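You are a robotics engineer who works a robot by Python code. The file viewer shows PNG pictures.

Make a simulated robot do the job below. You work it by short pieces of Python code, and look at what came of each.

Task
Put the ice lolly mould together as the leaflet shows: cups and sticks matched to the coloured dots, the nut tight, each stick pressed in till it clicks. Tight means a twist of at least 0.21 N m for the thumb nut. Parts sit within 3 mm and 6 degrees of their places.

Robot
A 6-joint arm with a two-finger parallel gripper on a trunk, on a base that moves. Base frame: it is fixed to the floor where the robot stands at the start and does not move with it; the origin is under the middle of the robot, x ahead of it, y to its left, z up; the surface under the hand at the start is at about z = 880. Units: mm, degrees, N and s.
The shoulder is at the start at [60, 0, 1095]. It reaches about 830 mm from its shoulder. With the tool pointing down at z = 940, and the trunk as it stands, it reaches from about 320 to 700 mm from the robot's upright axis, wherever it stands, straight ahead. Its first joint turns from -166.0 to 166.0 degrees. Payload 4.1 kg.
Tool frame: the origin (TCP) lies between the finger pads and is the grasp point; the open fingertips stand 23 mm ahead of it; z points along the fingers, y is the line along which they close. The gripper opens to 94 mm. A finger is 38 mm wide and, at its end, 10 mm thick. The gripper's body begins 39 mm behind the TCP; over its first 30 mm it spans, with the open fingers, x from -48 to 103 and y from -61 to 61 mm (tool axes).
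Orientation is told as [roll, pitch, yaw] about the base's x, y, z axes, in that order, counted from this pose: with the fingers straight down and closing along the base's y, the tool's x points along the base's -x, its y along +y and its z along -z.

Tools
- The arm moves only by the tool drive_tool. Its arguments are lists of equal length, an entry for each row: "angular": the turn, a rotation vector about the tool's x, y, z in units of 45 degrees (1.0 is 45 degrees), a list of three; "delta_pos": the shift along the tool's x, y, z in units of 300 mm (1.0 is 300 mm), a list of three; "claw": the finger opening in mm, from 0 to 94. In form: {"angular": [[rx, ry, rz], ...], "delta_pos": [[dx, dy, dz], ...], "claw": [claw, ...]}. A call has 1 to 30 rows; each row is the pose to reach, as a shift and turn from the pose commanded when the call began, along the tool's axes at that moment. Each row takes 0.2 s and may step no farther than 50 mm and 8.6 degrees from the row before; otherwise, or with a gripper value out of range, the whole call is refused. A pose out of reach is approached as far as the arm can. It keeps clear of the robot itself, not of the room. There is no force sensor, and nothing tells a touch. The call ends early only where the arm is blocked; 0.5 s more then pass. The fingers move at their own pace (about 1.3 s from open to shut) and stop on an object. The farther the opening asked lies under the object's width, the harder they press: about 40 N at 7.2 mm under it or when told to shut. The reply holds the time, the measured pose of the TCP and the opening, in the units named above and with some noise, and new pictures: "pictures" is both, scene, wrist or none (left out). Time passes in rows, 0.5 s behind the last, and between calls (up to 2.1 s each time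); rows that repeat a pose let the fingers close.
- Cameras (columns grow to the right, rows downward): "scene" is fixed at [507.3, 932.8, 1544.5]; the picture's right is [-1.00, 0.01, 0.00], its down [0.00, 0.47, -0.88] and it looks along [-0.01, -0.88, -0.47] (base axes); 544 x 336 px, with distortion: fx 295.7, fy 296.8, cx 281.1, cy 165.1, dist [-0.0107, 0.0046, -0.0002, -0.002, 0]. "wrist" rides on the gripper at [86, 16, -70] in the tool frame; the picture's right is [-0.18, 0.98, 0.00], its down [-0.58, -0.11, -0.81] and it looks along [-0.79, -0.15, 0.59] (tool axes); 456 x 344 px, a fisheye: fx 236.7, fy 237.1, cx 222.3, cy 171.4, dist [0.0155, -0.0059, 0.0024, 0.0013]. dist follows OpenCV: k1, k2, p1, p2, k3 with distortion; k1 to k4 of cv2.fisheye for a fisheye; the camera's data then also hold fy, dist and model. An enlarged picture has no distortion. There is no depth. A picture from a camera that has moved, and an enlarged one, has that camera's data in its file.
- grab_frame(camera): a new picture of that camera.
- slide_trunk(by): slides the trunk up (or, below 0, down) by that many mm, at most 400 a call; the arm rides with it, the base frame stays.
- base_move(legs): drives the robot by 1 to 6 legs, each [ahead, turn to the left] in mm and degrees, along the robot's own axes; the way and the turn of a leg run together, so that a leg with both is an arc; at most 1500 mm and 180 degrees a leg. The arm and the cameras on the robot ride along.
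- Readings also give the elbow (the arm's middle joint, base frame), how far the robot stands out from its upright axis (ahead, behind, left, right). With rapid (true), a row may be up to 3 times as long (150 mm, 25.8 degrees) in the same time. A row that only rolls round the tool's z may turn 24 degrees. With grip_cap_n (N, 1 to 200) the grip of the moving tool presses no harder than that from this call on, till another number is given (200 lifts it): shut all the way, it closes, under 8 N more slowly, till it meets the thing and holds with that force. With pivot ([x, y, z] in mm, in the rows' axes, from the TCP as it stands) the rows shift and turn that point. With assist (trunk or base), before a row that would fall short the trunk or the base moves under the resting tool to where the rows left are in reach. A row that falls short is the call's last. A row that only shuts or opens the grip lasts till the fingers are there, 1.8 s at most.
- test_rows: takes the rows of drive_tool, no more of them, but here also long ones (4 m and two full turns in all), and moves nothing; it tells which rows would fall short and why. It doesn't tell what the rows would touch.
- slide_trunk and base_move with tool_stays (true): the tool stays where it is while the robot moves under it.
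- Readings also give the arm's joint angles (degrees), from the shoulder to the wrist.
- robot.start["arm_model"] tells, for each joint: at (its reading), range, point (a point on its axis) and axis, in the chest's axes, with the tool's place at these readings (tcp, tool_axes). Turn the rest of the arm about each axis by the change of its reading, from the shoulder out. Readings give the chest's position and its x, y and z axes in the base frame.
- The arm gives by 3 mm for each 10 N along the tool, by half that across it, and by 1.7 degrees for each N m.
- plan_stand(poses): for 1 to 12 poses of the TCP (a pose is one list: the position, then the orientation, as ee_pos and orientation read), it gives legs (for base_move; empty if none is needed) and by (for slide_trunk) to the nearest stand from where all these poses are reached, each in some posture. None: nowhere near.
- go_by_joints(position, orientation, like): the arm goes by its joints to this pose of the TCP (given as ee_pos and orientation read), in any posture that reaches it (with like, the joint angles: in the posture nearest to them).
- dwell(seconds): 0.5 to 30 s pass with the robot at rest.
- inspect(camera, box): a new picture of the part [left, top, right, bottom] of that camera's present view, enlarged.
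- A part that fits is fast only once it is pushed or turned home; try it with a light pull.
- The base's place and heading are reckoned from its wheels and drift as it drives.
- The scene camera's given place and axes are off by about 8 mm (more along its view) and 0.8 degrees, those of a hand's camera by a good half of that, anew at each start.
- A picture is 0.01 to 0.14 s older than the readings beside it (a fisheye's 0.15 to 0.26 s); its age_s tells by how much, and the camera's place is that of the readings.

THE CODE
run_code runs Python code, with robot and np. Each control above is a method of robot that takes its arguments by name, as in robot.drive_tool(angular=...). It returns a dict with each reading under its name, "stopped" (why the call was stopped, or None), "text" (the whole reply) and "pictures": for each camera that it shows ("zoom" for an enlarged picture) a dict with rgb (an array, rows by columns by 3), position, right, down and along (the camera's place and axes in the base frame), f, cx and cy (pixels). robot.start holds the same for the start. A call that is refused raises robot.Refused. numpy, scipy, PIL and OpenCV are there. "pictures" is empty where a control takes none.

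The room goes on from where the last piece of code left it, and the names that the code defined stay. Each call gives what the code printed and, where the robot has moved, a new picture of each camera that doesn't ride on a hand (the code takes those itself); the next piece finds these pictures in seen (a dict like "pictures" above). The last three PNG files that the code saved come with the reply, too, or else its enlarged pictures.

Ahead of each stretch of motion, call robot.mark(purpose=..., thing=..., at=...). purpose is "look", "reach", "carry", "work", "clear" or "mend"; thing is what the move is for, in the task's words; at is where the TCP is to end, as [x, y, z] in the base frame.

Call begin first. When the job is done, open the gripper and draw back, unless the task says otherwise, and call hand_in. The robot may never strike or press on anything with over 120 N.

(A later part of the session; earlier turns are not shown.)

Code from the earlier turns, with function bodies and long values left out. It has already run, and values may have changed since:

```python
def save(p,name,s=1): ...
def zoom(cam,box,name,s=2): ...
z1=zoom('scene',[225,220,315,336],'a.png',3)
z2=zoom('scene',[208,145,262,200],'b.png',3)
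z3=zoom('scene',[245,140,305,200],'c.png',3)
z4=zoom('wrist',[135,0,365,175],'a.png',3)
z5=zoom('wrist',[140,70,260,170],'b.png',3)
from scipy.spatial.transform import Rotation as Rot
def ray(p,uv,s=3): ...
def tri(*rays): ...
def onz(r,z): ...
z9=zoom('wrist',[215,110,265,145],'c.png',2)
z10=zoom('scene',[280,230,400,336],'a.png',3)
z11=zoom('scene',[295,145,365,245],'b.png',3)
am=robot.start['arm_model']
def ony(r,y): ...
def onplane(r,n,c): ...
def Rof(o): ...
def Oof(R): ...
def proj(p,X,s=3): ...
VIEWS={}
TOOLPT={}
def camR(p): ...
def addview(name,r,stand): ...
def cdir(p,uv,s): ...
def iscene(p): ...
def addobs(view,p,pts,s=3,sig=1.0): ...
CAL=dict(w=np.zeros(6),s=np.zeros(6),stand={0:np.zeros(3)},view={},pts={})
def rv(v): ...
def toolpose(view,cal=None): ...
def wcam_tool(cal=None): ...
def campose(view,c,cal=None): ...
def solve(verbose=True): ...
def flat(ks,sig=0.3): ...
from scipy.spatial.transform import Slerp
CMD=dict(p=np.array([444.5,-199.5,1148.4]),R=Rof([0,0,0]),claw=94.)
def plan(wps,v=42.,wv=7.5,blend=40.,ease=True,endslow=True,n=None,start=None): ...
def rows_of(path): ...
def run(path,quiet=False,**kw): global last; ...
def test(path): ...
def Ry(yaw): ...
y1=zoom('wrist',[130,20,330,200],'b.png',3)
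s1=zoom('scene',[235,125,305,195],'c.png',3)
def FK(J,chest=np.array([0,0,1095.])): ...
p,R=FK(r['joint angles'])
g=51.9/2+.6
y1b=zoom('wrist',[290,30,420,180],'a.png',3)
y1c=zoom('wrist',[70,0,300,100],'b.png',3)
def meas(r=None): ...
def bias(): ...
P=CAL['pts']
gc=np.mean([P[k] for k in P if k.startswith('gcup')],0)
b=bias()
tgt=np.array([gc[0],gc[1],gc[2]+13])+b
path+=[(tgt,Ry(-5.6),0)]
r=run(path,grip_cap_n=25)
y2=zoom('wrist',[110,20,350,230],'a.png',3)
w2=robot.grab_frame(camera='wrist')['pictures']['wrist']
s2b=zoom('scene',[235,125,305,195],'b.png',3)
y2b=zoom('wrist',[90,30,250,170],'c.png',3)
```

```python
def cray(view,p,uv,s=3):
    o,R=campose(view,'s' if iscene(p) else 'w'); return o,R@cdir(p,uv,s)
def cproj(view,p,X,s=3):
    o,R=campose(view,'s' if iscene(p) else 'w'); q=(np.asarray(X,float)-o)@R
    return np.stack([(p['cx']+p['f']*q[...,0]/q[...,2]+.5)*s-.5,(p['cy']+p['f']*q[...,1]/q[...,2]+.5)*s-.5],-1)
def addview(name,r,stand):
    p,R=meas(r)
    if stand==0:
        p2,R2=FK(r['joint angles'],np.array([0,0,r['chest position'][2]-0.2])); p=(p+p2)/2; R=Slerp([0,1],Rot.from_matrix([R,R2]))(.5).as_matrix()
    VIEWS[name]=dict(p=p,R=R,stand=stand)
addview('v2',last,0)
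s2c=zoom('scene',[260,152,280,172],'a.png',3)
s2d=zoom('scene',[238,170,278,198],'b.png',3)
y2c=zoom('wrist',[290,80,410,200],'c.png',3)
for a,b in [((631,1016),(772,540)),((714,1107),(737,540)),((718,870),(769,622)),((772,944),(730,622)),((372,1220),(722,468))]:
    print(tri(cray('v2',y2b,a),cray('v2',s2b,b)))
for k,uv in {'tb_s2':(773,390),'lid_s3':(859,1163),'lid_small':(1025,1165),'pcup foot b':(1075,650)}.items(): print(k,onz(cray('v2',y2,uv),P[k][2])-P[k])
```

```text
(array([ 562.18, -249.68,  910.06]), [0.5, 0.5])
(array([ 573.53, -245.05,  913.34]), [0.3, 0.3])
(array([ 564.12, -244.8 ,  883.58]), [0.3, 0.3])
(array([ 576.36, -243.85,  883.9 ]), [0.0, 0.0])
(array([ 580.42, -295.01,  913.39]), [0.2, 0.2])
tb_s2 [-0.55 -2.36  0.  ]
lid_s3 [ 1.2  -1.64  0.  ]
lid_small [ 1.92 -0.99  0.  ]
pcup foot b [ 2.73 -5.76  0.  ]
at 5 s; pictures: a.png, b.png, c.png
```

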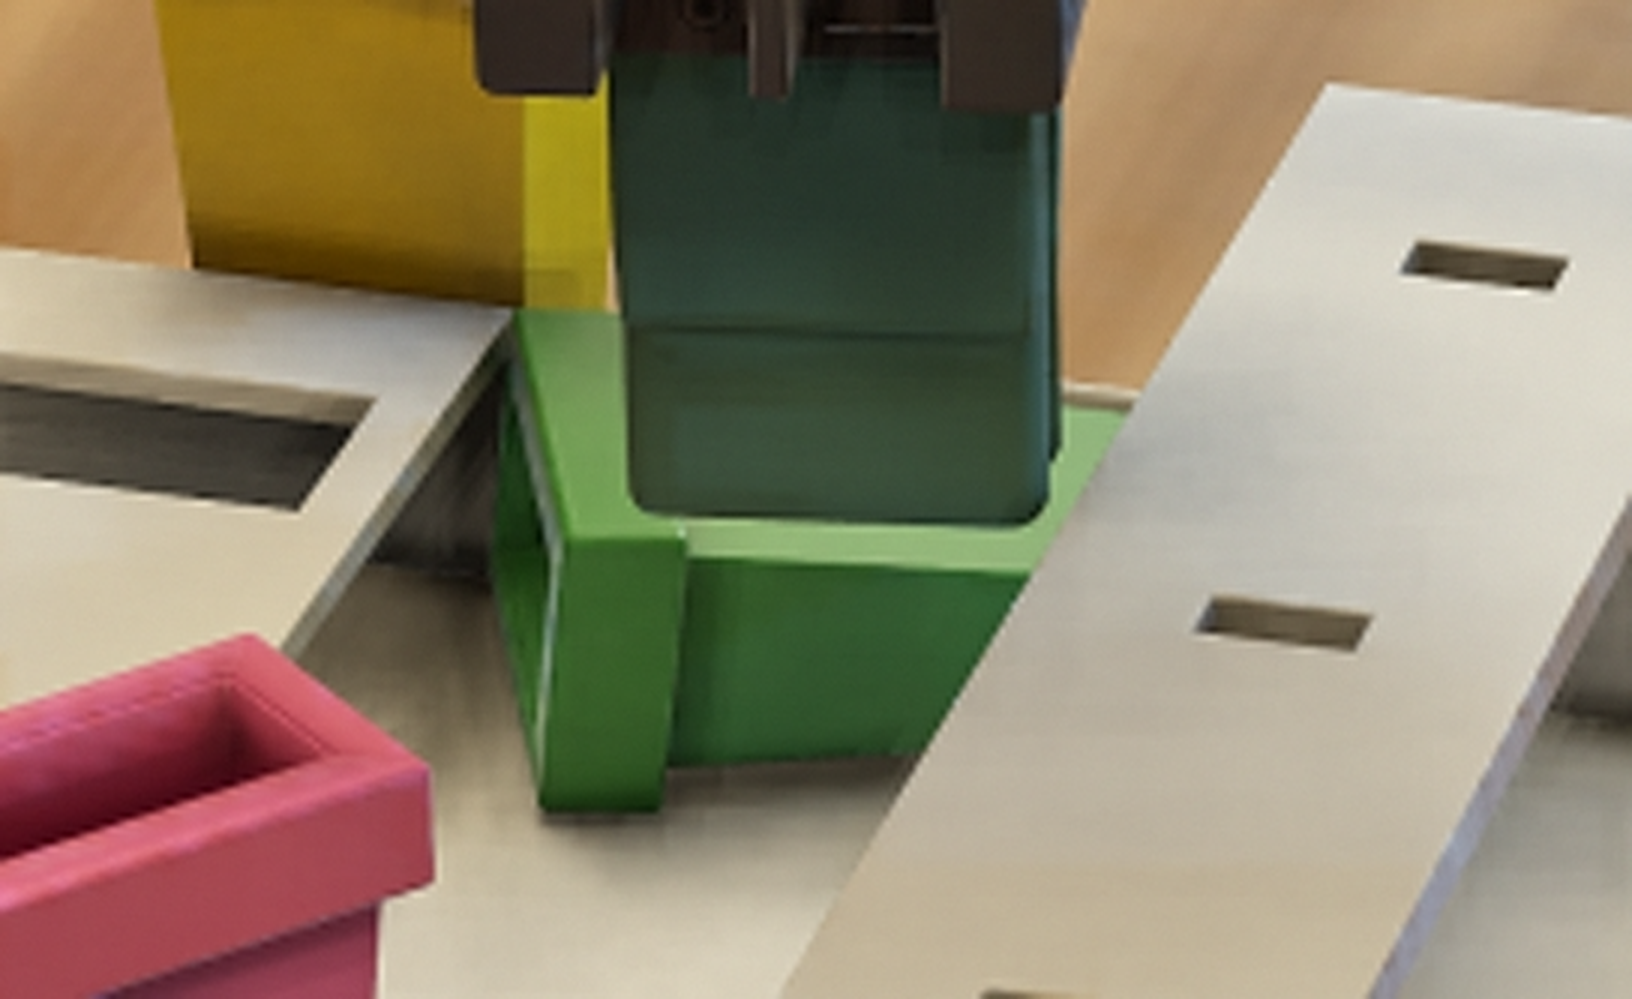

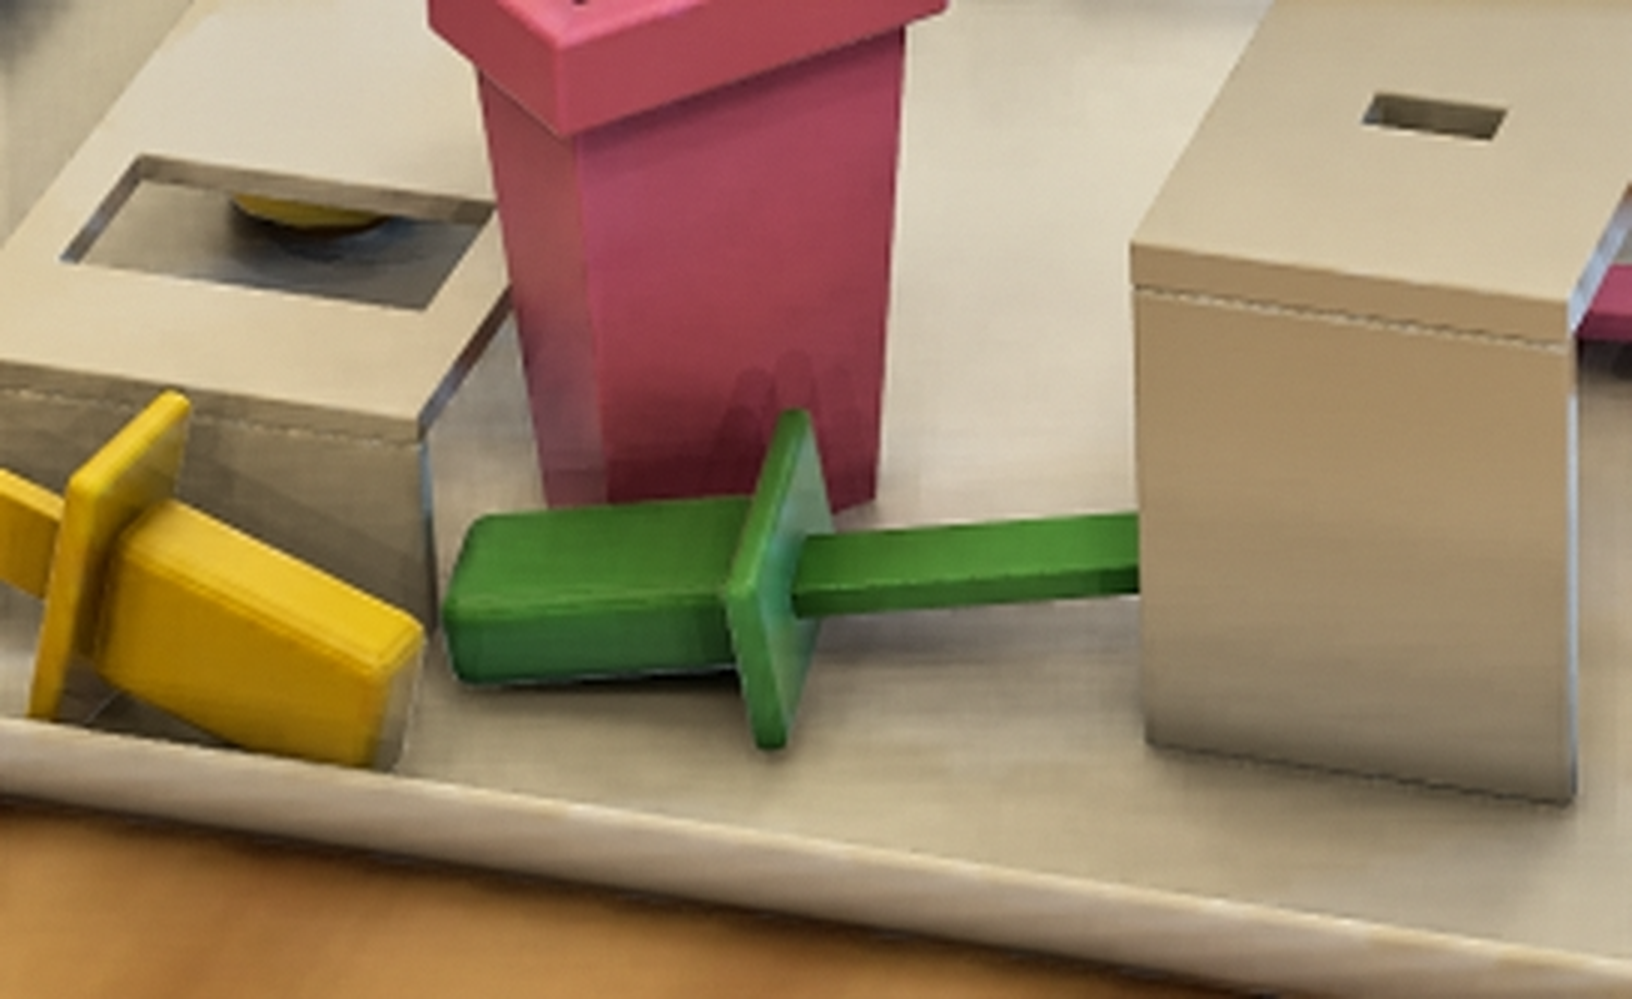

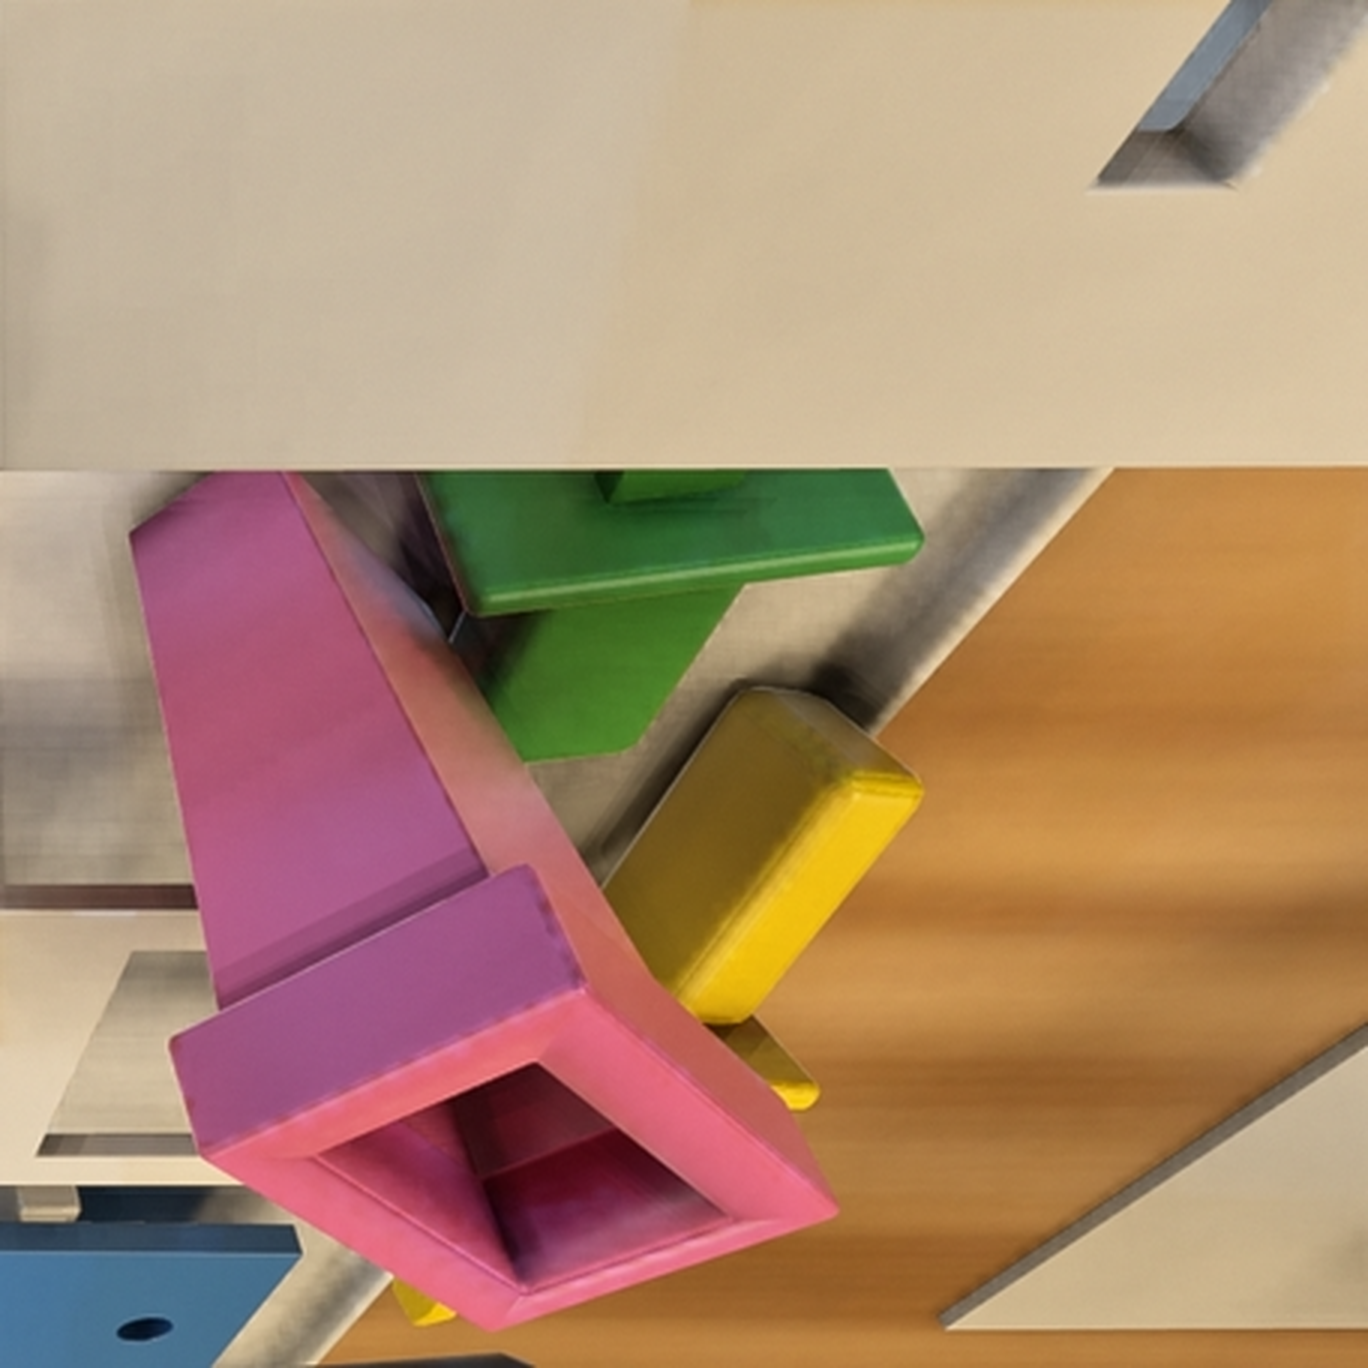

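```python
ang=np.radians(15.7)
def vu(X): X=np.asarray(X); return np.array([X[0]*np.cos(ang)-X[1]*np.sin(ang),X[0]*np.sin(ang)+X[1]*np.cos(ang),X[2]])
P=CAL['pts']
for k in P:
    if k[:2] in('lb','tb','li'): print(k,vu(P[k]))
zf=883.4
print('nut scene',[vu(onz(cray('v0',z2,u),zf)) for u in [(940,565),(960,574),(985,578),(1005,575),(1020,570)]])
print('nut scene2',[vu(onz(cray('v2',s2d,u),zf)) for u in [(235,205),(265,224),(320,233),(360,229),(390,217)]])
print('nut bottom wrist',[vu(onz(cray('v0',z9,u,2),zf)) for u in [(565,315),(525,322),(482,352),(460,400)]])
for H in (14,16,18): print('nut top',H,[vu(onz(cray('v0',z9,u,2),zf+H))[:2] for u in [(550,378),(531,378),(487,407),(466,452),(475,491),(514,523)]])
print('tri',vu(tri(cray('v0',z9,(466,452),2),cray('v1',y1,(733,910)))[0]),vu(tri(cray('v0',z9,(487,407),2),cray('v1',y1,(742,883)))[0]))
print('green stick flange',tri(cray('v2',y2c,(478,605)),cray('v2',s2d,(795,410))),tri(cray('v2',y2c,(918,548)),cray('v2',s2d,(738,590))))
print('yellow handle',tri(cray('v2',y2c,(856,783)),cray('v2',s2d,(422,622))),tri(cray('v2',y2c,(922,786)),cray('v2',s2d,(378,672))),'tip',tri(cray('v1',y1b,(256,1270)),cray('v1',s1,(176,782))))
print('pink flange',tri(cray('v0',z4,(659,452)),cray('v0',z3,(1057,584))),tri(cray('v0',z4,(800,490)),cray('v0',z3,(995,655))))
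print('pink handle',tri(cray('v0',z4,(757,275)),cray('v0',z3,(1178,632))),tri(cray('v0',z4,(838,298)),cray('v0',z3,(1152,672))))
print('pink tip',tri(cray('v1',y1,(800,122)),cray('v2',y2,(762,338))))
print('rack',onz(cray('v0',z1,(851,936)),884))
for h in (950,955,960): print(h,[onz(cray('v0',z1,u),h)[:2] for u in [(846,768),(579,720),(998,143),(790,116),(771,545),(813,397),(852,265)]])
print('edge',[onz(cray('v0',z11,u),880) for u in [(808,98),(585,995)]],onz(cray('v0',z10,(295,995)),880))
```

```text
lb_+x+y [697.06  93.47 912.68]
lb_-x-y [ 638.2  -126.63  912.68]
lb_foot [ 638.84 -127.17  882.77]
lb_h1_+x+y [690.01 -79.26 912.67]
lb_h1_+x-y [ 690.47 -104.48  912.63]
lb_h1_-x+y [645.04 -79.4  912.75]
lb_h1_-x-y [ 645.26 -104.58  912.68]
lb_h3+x+y [689.74  70.81 912.65]
lb_h3+x-y [690.07  46.17 912.7 ]
lid_big [ 764.85 -120.08  900.25]
lid_c+x-y [ 793.13 -137.35  899.2 ]
lid_c-x+y [740.31 104.   900.14]
lid_c-x-y [ 736.12 -135.52  900.74]
lid_s1 [765.52 -70.69 900.28]
lid_s2 [766.31 -16.66 900.28]
lid_s3 [767.28  37.81 900.3 ]
lid_small [768.18  86.52 900.3 ]
tb_+x-y [ 552.53 -127.18  948.78]
tb_-x+y [501.37  92.22 948.9 ]
tb_-x-y [ 502.92 -127.18  948.8 ]
tb_foot+y [501.69  91.71 882.99]
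tb_foot-y [ 502.67 -126.97  882.84]
tb_s1 [527.24 -92.55 948.84]
tb_s2 [526.93 -17.43 948.88]
tb_s3 [526.82  57.71 948.87]
lb_h2+x+y [688.13  -4.54 914.51]
lb_h2+x-y [689.6  -29.55 913.24]
lb_h2-x+y [644.34  -4.81 913.39]
lb_h2-x-y [644.73 -29.66 913.07]
nut scene [array([694.07,   9.77, 883.4 ]), array([687.84,  12.47, 883.4 ]), array([681.35,  12.65, 883.4 ]), array([677.23,  10.08, 883.4 ]), array([674.61,   6.93, 883.4 ])]
nut scene2 [array([695.26,   7.16, 883.4 ]), array([690.  ,  10.47, 883.4 ]), array([682.71,  10.72, 883.4 ]), array([678.34,   8.54, 883.4 ]), array([675.85,   4.88, 883.4 ])]
nut bottom wrist [array([674.14,   1.65, 883.4 ]), array([675.73,  -3.14, 883.4 ]), array([681.1 ,  -7.71, 883.4 ]), array([689.34,  -9.19, 883.4 ])]
nut top 14 [array([672.22,  -1.54]), array([672.44,  -3.85]), array([677.61,  -8.43]), array([685.26,  -9.8 ]), array([691.75,  -7.58]), array([696.81,  -1.68])]
nut top 16 [array([670.46,  -1.99]), array([670.68,  -4.3 ]), array([675.81,  -8.85]), array([683.41, -10.21]), array([689.86,  -8.  ]), array([694.89,  -2.14])]
nut top 18 [array([668.7 ,  -2.45]), array([668.91,  -4.74]), array([674.01,  -9.26]), array([681.56, -10.61]), array([687.97,  -8.42]), array([692.97,  -2.6 ])]
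tri [687.52  -9.43 894.55] [679.23  -8.18 895.07]
green stick flange (array([596.88, -98.92, 904.52]), [0.3, 0.3]) (array([600.68, -60.06, 904.72]), [0.1, 0.1])
yellow handle (array([635.62, -54.59, 904.38]), [0.3, 0.3]) (array([639.79, -46.37, 903.14]), [0.3, 0.3]) tip (array([726.92, -89.78, 919.44]), [0.9, 0.9])
pink flange (array([ 463.35, -150.14,  904.42]), [0.4, 0.4]) (array([ 479.22, -114.28,  904.63]), [0.4, 0.4])
pink handle (array([ 433.28, -126.67,  903.86]), [0.1, 0.1]) (array([ 440.79, -107.94,  903.56]), [0.1, 0.1])
pink tip (array([ 525.67, -160.31,  885.71]), [1.6, 1.6])
rack [520.12 519.4  884.  ]
950 [array([520.71, 516.3 ]), array([591.39, 501.69]), array([472.16, 281.66]), array([543.43, 267.51]), array([542.91, 446.32]), array([532.36, 392.45]), array([521.22, 338.04])]
955 [array([520.6 , 519.87]), array([590.69, 505.38]), array([472.45, 287.2 ]), array([543.13, 273.17]), array([542.61, 450.48]), array([532.16, 397.06]), array([521.1, 343.1])]
960 [array([520.49, 523.43]), array([589.99, 509.07]), array([472.75, 292.74]), array([542.83, 278.82]), array([542.32, 454.63]), array([531.95, 401.66]), array([520.99, 348.17])]
edge [array([ 253.44, -390.97,  880.  ]), array([420.14, 242.01, 880.  ])] [495.87 534.2  880.  ]
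at 5 s; pictures: none, as the robot has not moved
```

```python
yc=np.mean([P[k] for k in P if k.startswith('ycup')],0)+np.array([0.3,-1.8,0]); print(yc)
d=(P['ycup+x+y']+P['ycup+x-y']-P['ycup-x+y']-P['ycup-x-y']); print(np.degrees(np.arctan2(d[1],d[0])))
CMD['claw']=0.
path=plan([([548,-200,1025],Ry(-7),12),([yc[0],yc[1],1022],Ry(-25.5),58),([yc[0],yc[1],1005],Ry(-25.5),58)],blend=30)
print(len(path),test(path))
robot.mark(purpose='reach',thing='yellow cup',at=[yc[0],yc[1],974])
r=run(path)
addview('v3',r,0)
w3=robot.grab_frame(camera='wrist')['pictures']['wrist']; save(w3,'a.png',2)
y3=zoom('wrist',[130,10,350,200],'b.png',3)
s3=zoom('scene',[235,125,305,195],'c.png',3)
```

```text
[ 592.51 -313.95  961.29]
-25.369259378511423
7 every row is in reach
t 6.4 pos [592.6, -313.5, 1002.3] ori [-0.2, 0.1, -25.5] gap 58.5 err [ 0.09  0.45 -2.7 ] [-0.14  0.18  0.  ] J [30.5, 57.8, 0.0, 46.9, -0.2, 75.4, -5.1] stopped None
at 6 s; pictures: scene, a.png, b.png, c.png
```

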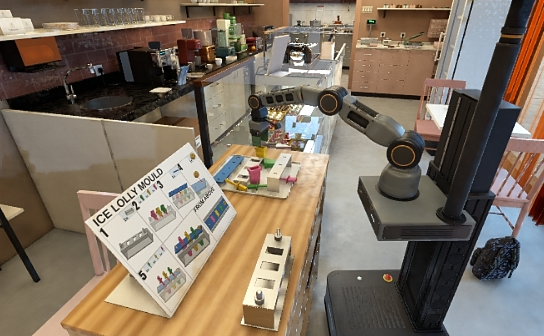

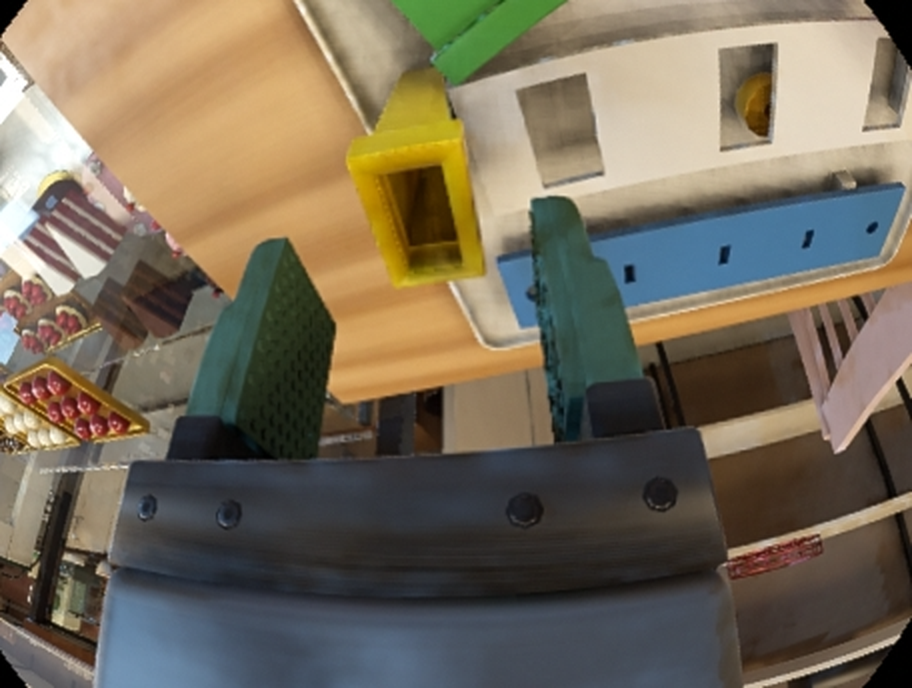

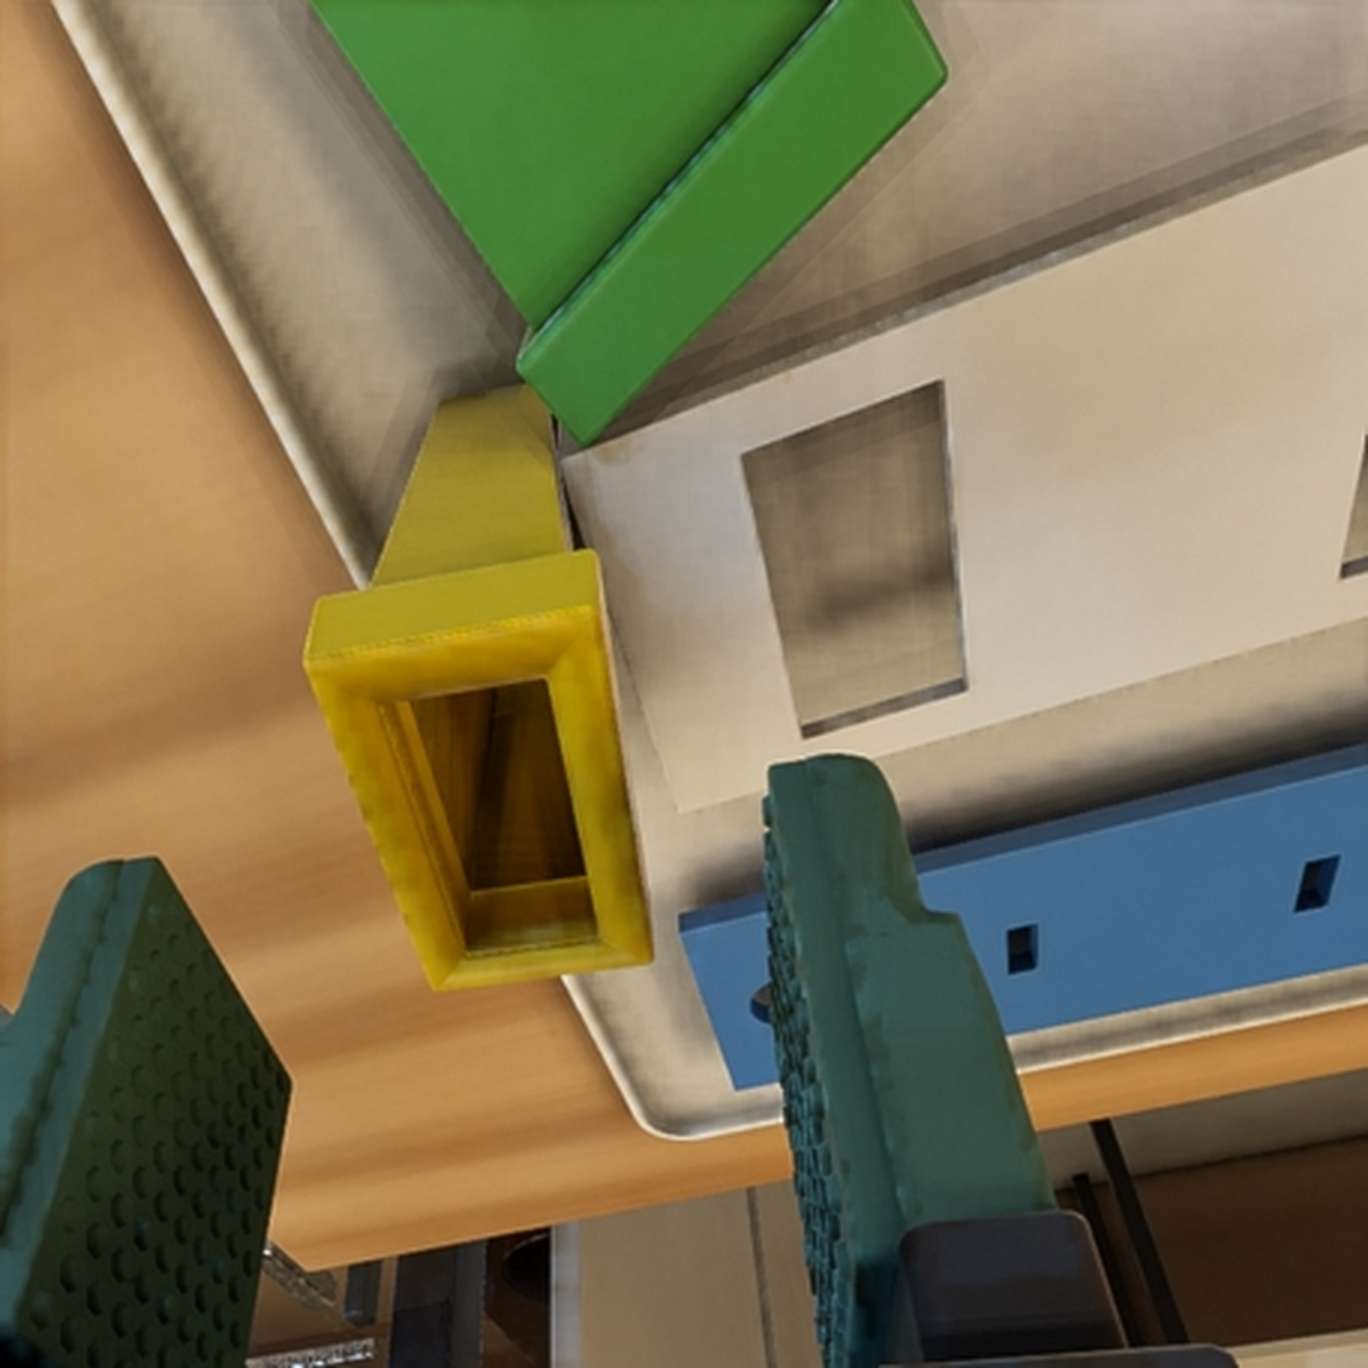

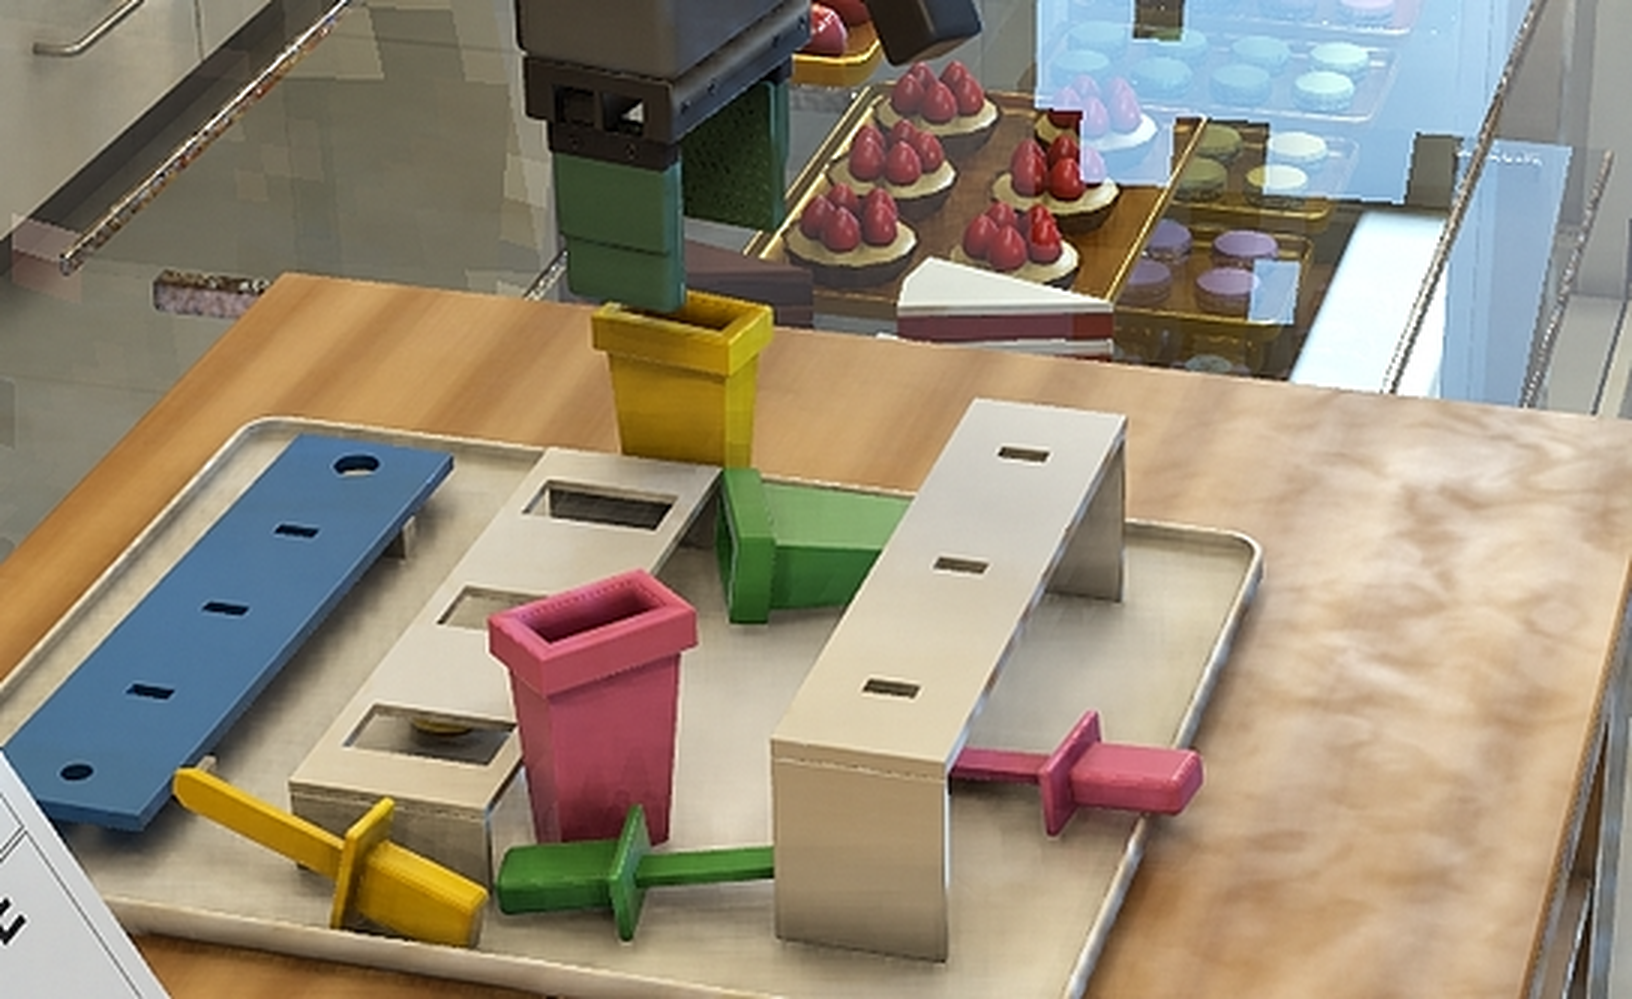

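```python
c=[onz(cray('v3',y3,u),961.3) for u in [(304,664),(604,606),(654,962),(434,992)]]
print(np.array(c),np.mean(c,0), FK(last['joint angles'])[0])
for k,u in {'lb_h1_-x-y':(741,455),'lb_h1_-x+y':(944,379),'lb_h1_+x+y':(968,691),'lb_h1_+x-y':(803,739),'lid_s1':(1023,949),'lid_s2':(1317,884)}.items(): print(k,onz(cray('v3',y3,u),P[k][2])-P[k])
tgt=np.array([592.5,-313.9,975.5])
path=plan([(tgt,Ry(-25.5),50)],v=14)
r=run(path)
addview('v4',r,0)
y4=zoom('wrist',[130,40,310,220],'a.png',2)
s4=zoom('scene',[235,125,305,195],'b.png',2)
```

```text
[[ 563.08 -316.73  961.3 ]
 [ 575.94 -288.01  961.3 ]
 [ 621.64 -310.2   961.3 ]
 [ 608.89 -338.19  961.3 ]] [ 592.39 -313.28  961.3 ] [ 592.26 -314.24 1003.39]
lb_h1_-x-y [-0.11 -1.08  0.  ]
lb_h1_-x+y [-0.01 -0.91  0.  ]
lb_h1_+x+y [ 0.59 -1.03  0.  ]
lb_h1_+x-y [ 0.07 -1.    0.  ]
lid_s1 [ 0.93 -0.51  0.  ]
lid_s2 [1.09 0.12 0.  ]
t 7.4 pos [593.0, -313.7, 973.1] ori [-0.2, 0.1, -25.5] gap 50.5 err [ 0.5  0.2 -2.4] [-0.14  0.18  0.  ] J [30.5, 59.6, 0.0, 48.6, -0.2, 71.9, -5.1] stopped None
at 7 s; pictures: scene, a.png, b.png
```

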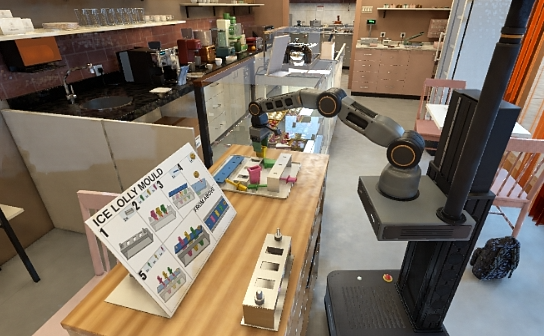

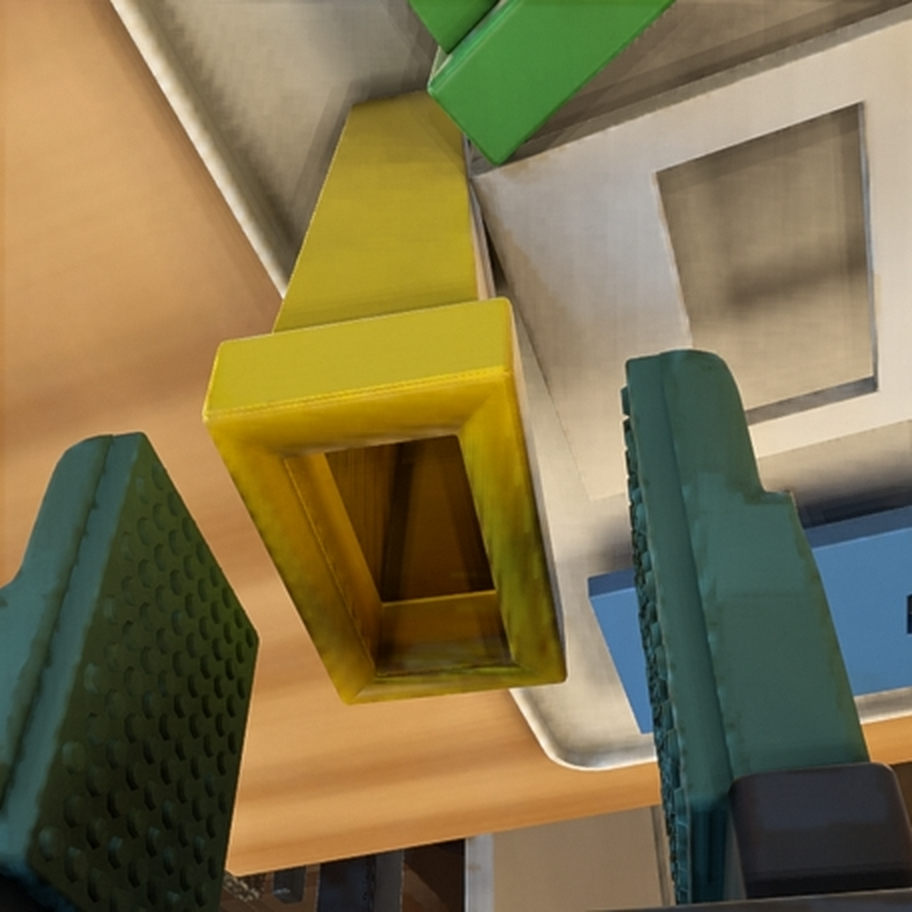

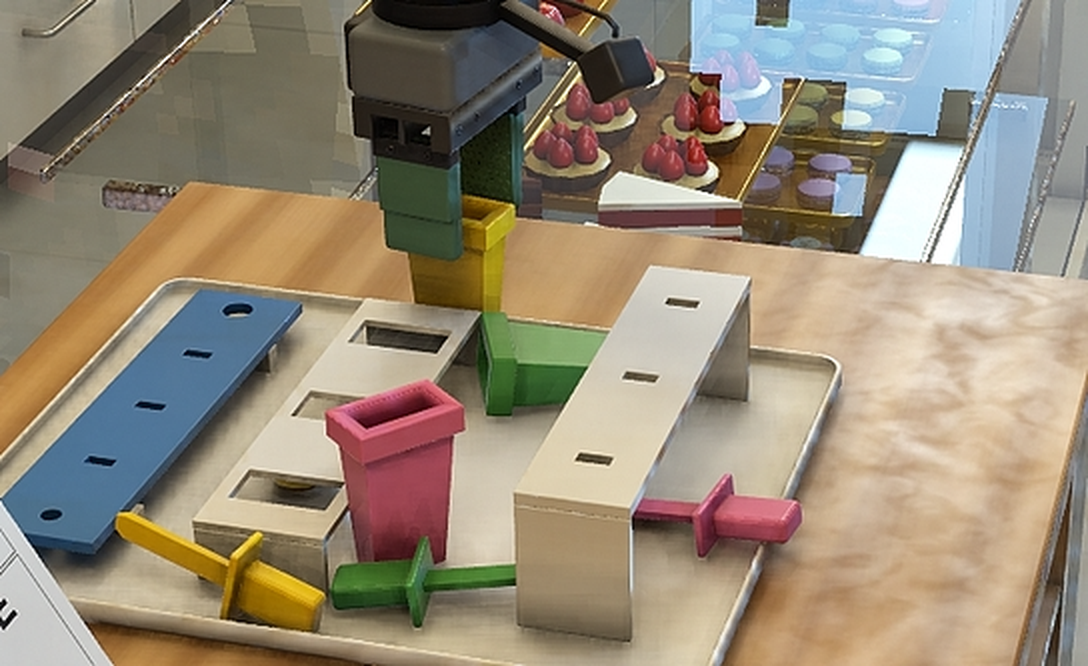

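```python
def hold(n=1,claw=None): return [(CMD['p'].copy(),CMD['R'],CMD['claw'] if claw is None else claw)]*n
r=run(hold(1,28)+hold(2,28))
addview('v5',r,0)
y5=zoom('wrist',[130,40,310,220],'a.png',3)
s5=zoom('scene',[235,125,305,195],'b.png',2)
```

```text
t 9.2 pos [593.2, -313.7, 972.9] ori [-0.2, 0.1, -25.5] gap 30.3 err [ 0.7  0.2 -2.6] [-0.14  0.18  0.  ] J [30.5, 59.7, 0.0, 48.5, -0.2, 72.0, -5.1] stopped None
at 9 s; pictures: scene, a.png, b.png
```

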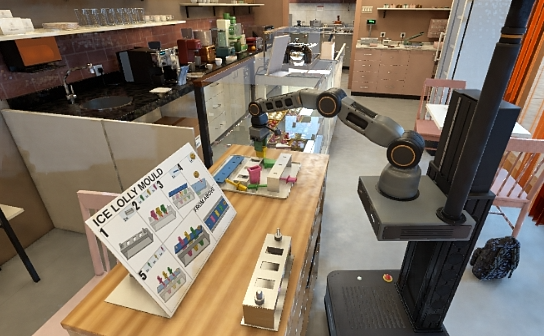

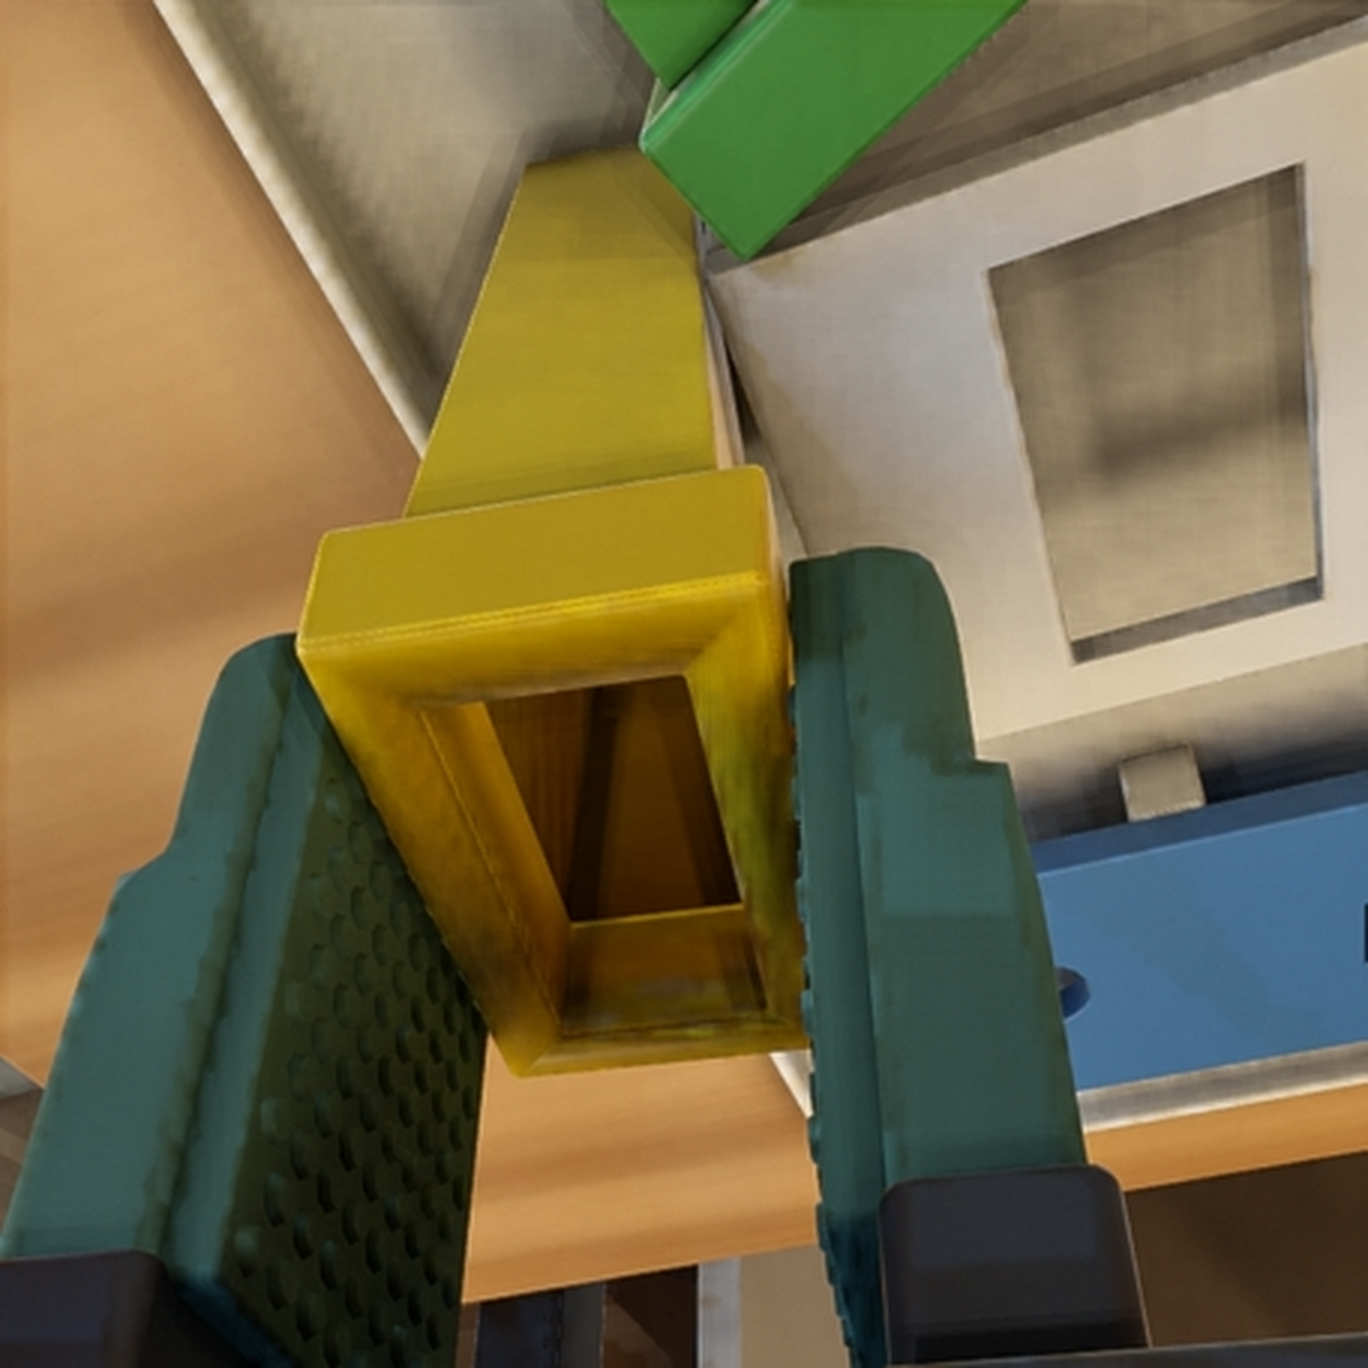

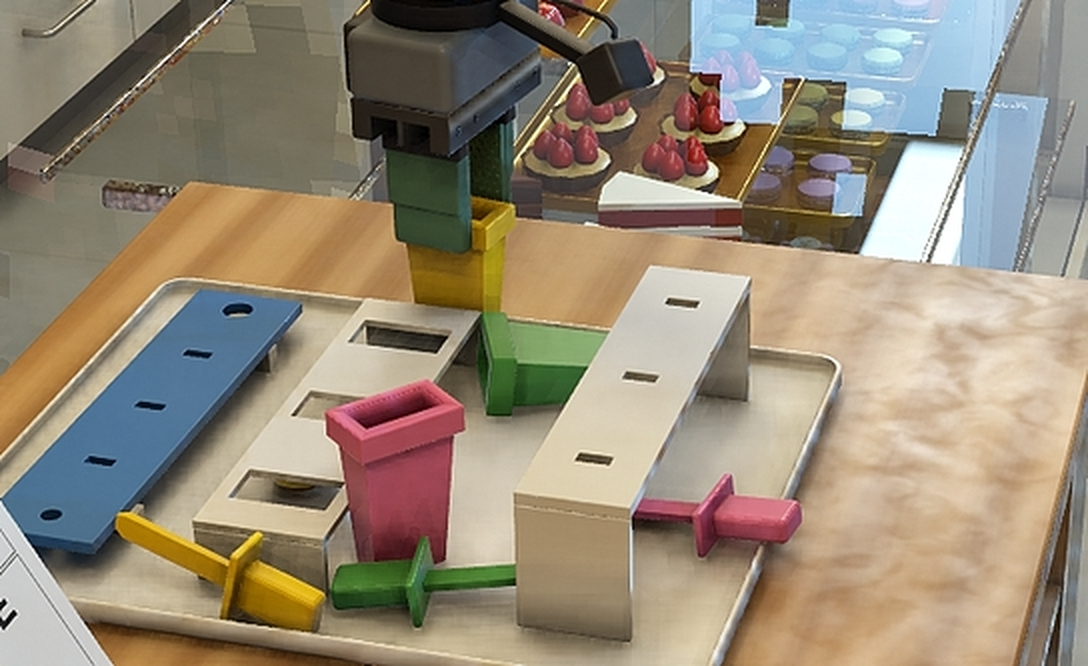

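```python
def sray(uv):
    import cv2
    K=np.array([[295.7,0,281.1],[0,296.8,165.1],[0,0,1]]); q=cv2.undistortPoints(np.array([[uv]],float),K,np.array([-0.0107,0.0046,-0.0002,-0.002,0]))[0,0]
    o,R=campose('v0','s'); d=R@np.array([q[0],q[1],1]); return o,d/np.linalg.norm(d)
print('leaflet foot',onz(sray((169,319)),882),onz(sray((236,213)),882))
path=plan([([592.5,-315,1075],Ry(-25),28),([560,270,1098],Ry(-13),28),([532,398,1075],Ry(-11.7),28)],blend=45,v=46)
path+=[path[-1]]
print(len(path),test(path))
robot.mark(purpose='carry',thing='yellow cup',at=[532,398,981])
r=run(path)
addview('v6',r,0)
w6=robot.grab_frame(camera='wrist')['pictures']['wrist']; save(w6,'a.png',2)
y6=zoom('wrist',[110,0,350,170],'b.png',3)
s6=zoom('scene',[225,200,315,336],'c.png',3)
```

```text
leaflet foot [773.37 491.19 882.  ] [663.83  80.79 882.  ]
21 every row is in reach
t 13.9 pos [532.4, 397.2, 1075.6] ori [-0.1, -0.1, -11.8] gap 30.3 err [ 0.4 -0.8  0.6] [-0.12 -0.08 -0.1 ] J [-40.1, 56.1, 0.0, 37.8, -0.1, 86.3, 51.8] stopped None
at 14 s; pictures: scene, a.png, b.png, c.png
```

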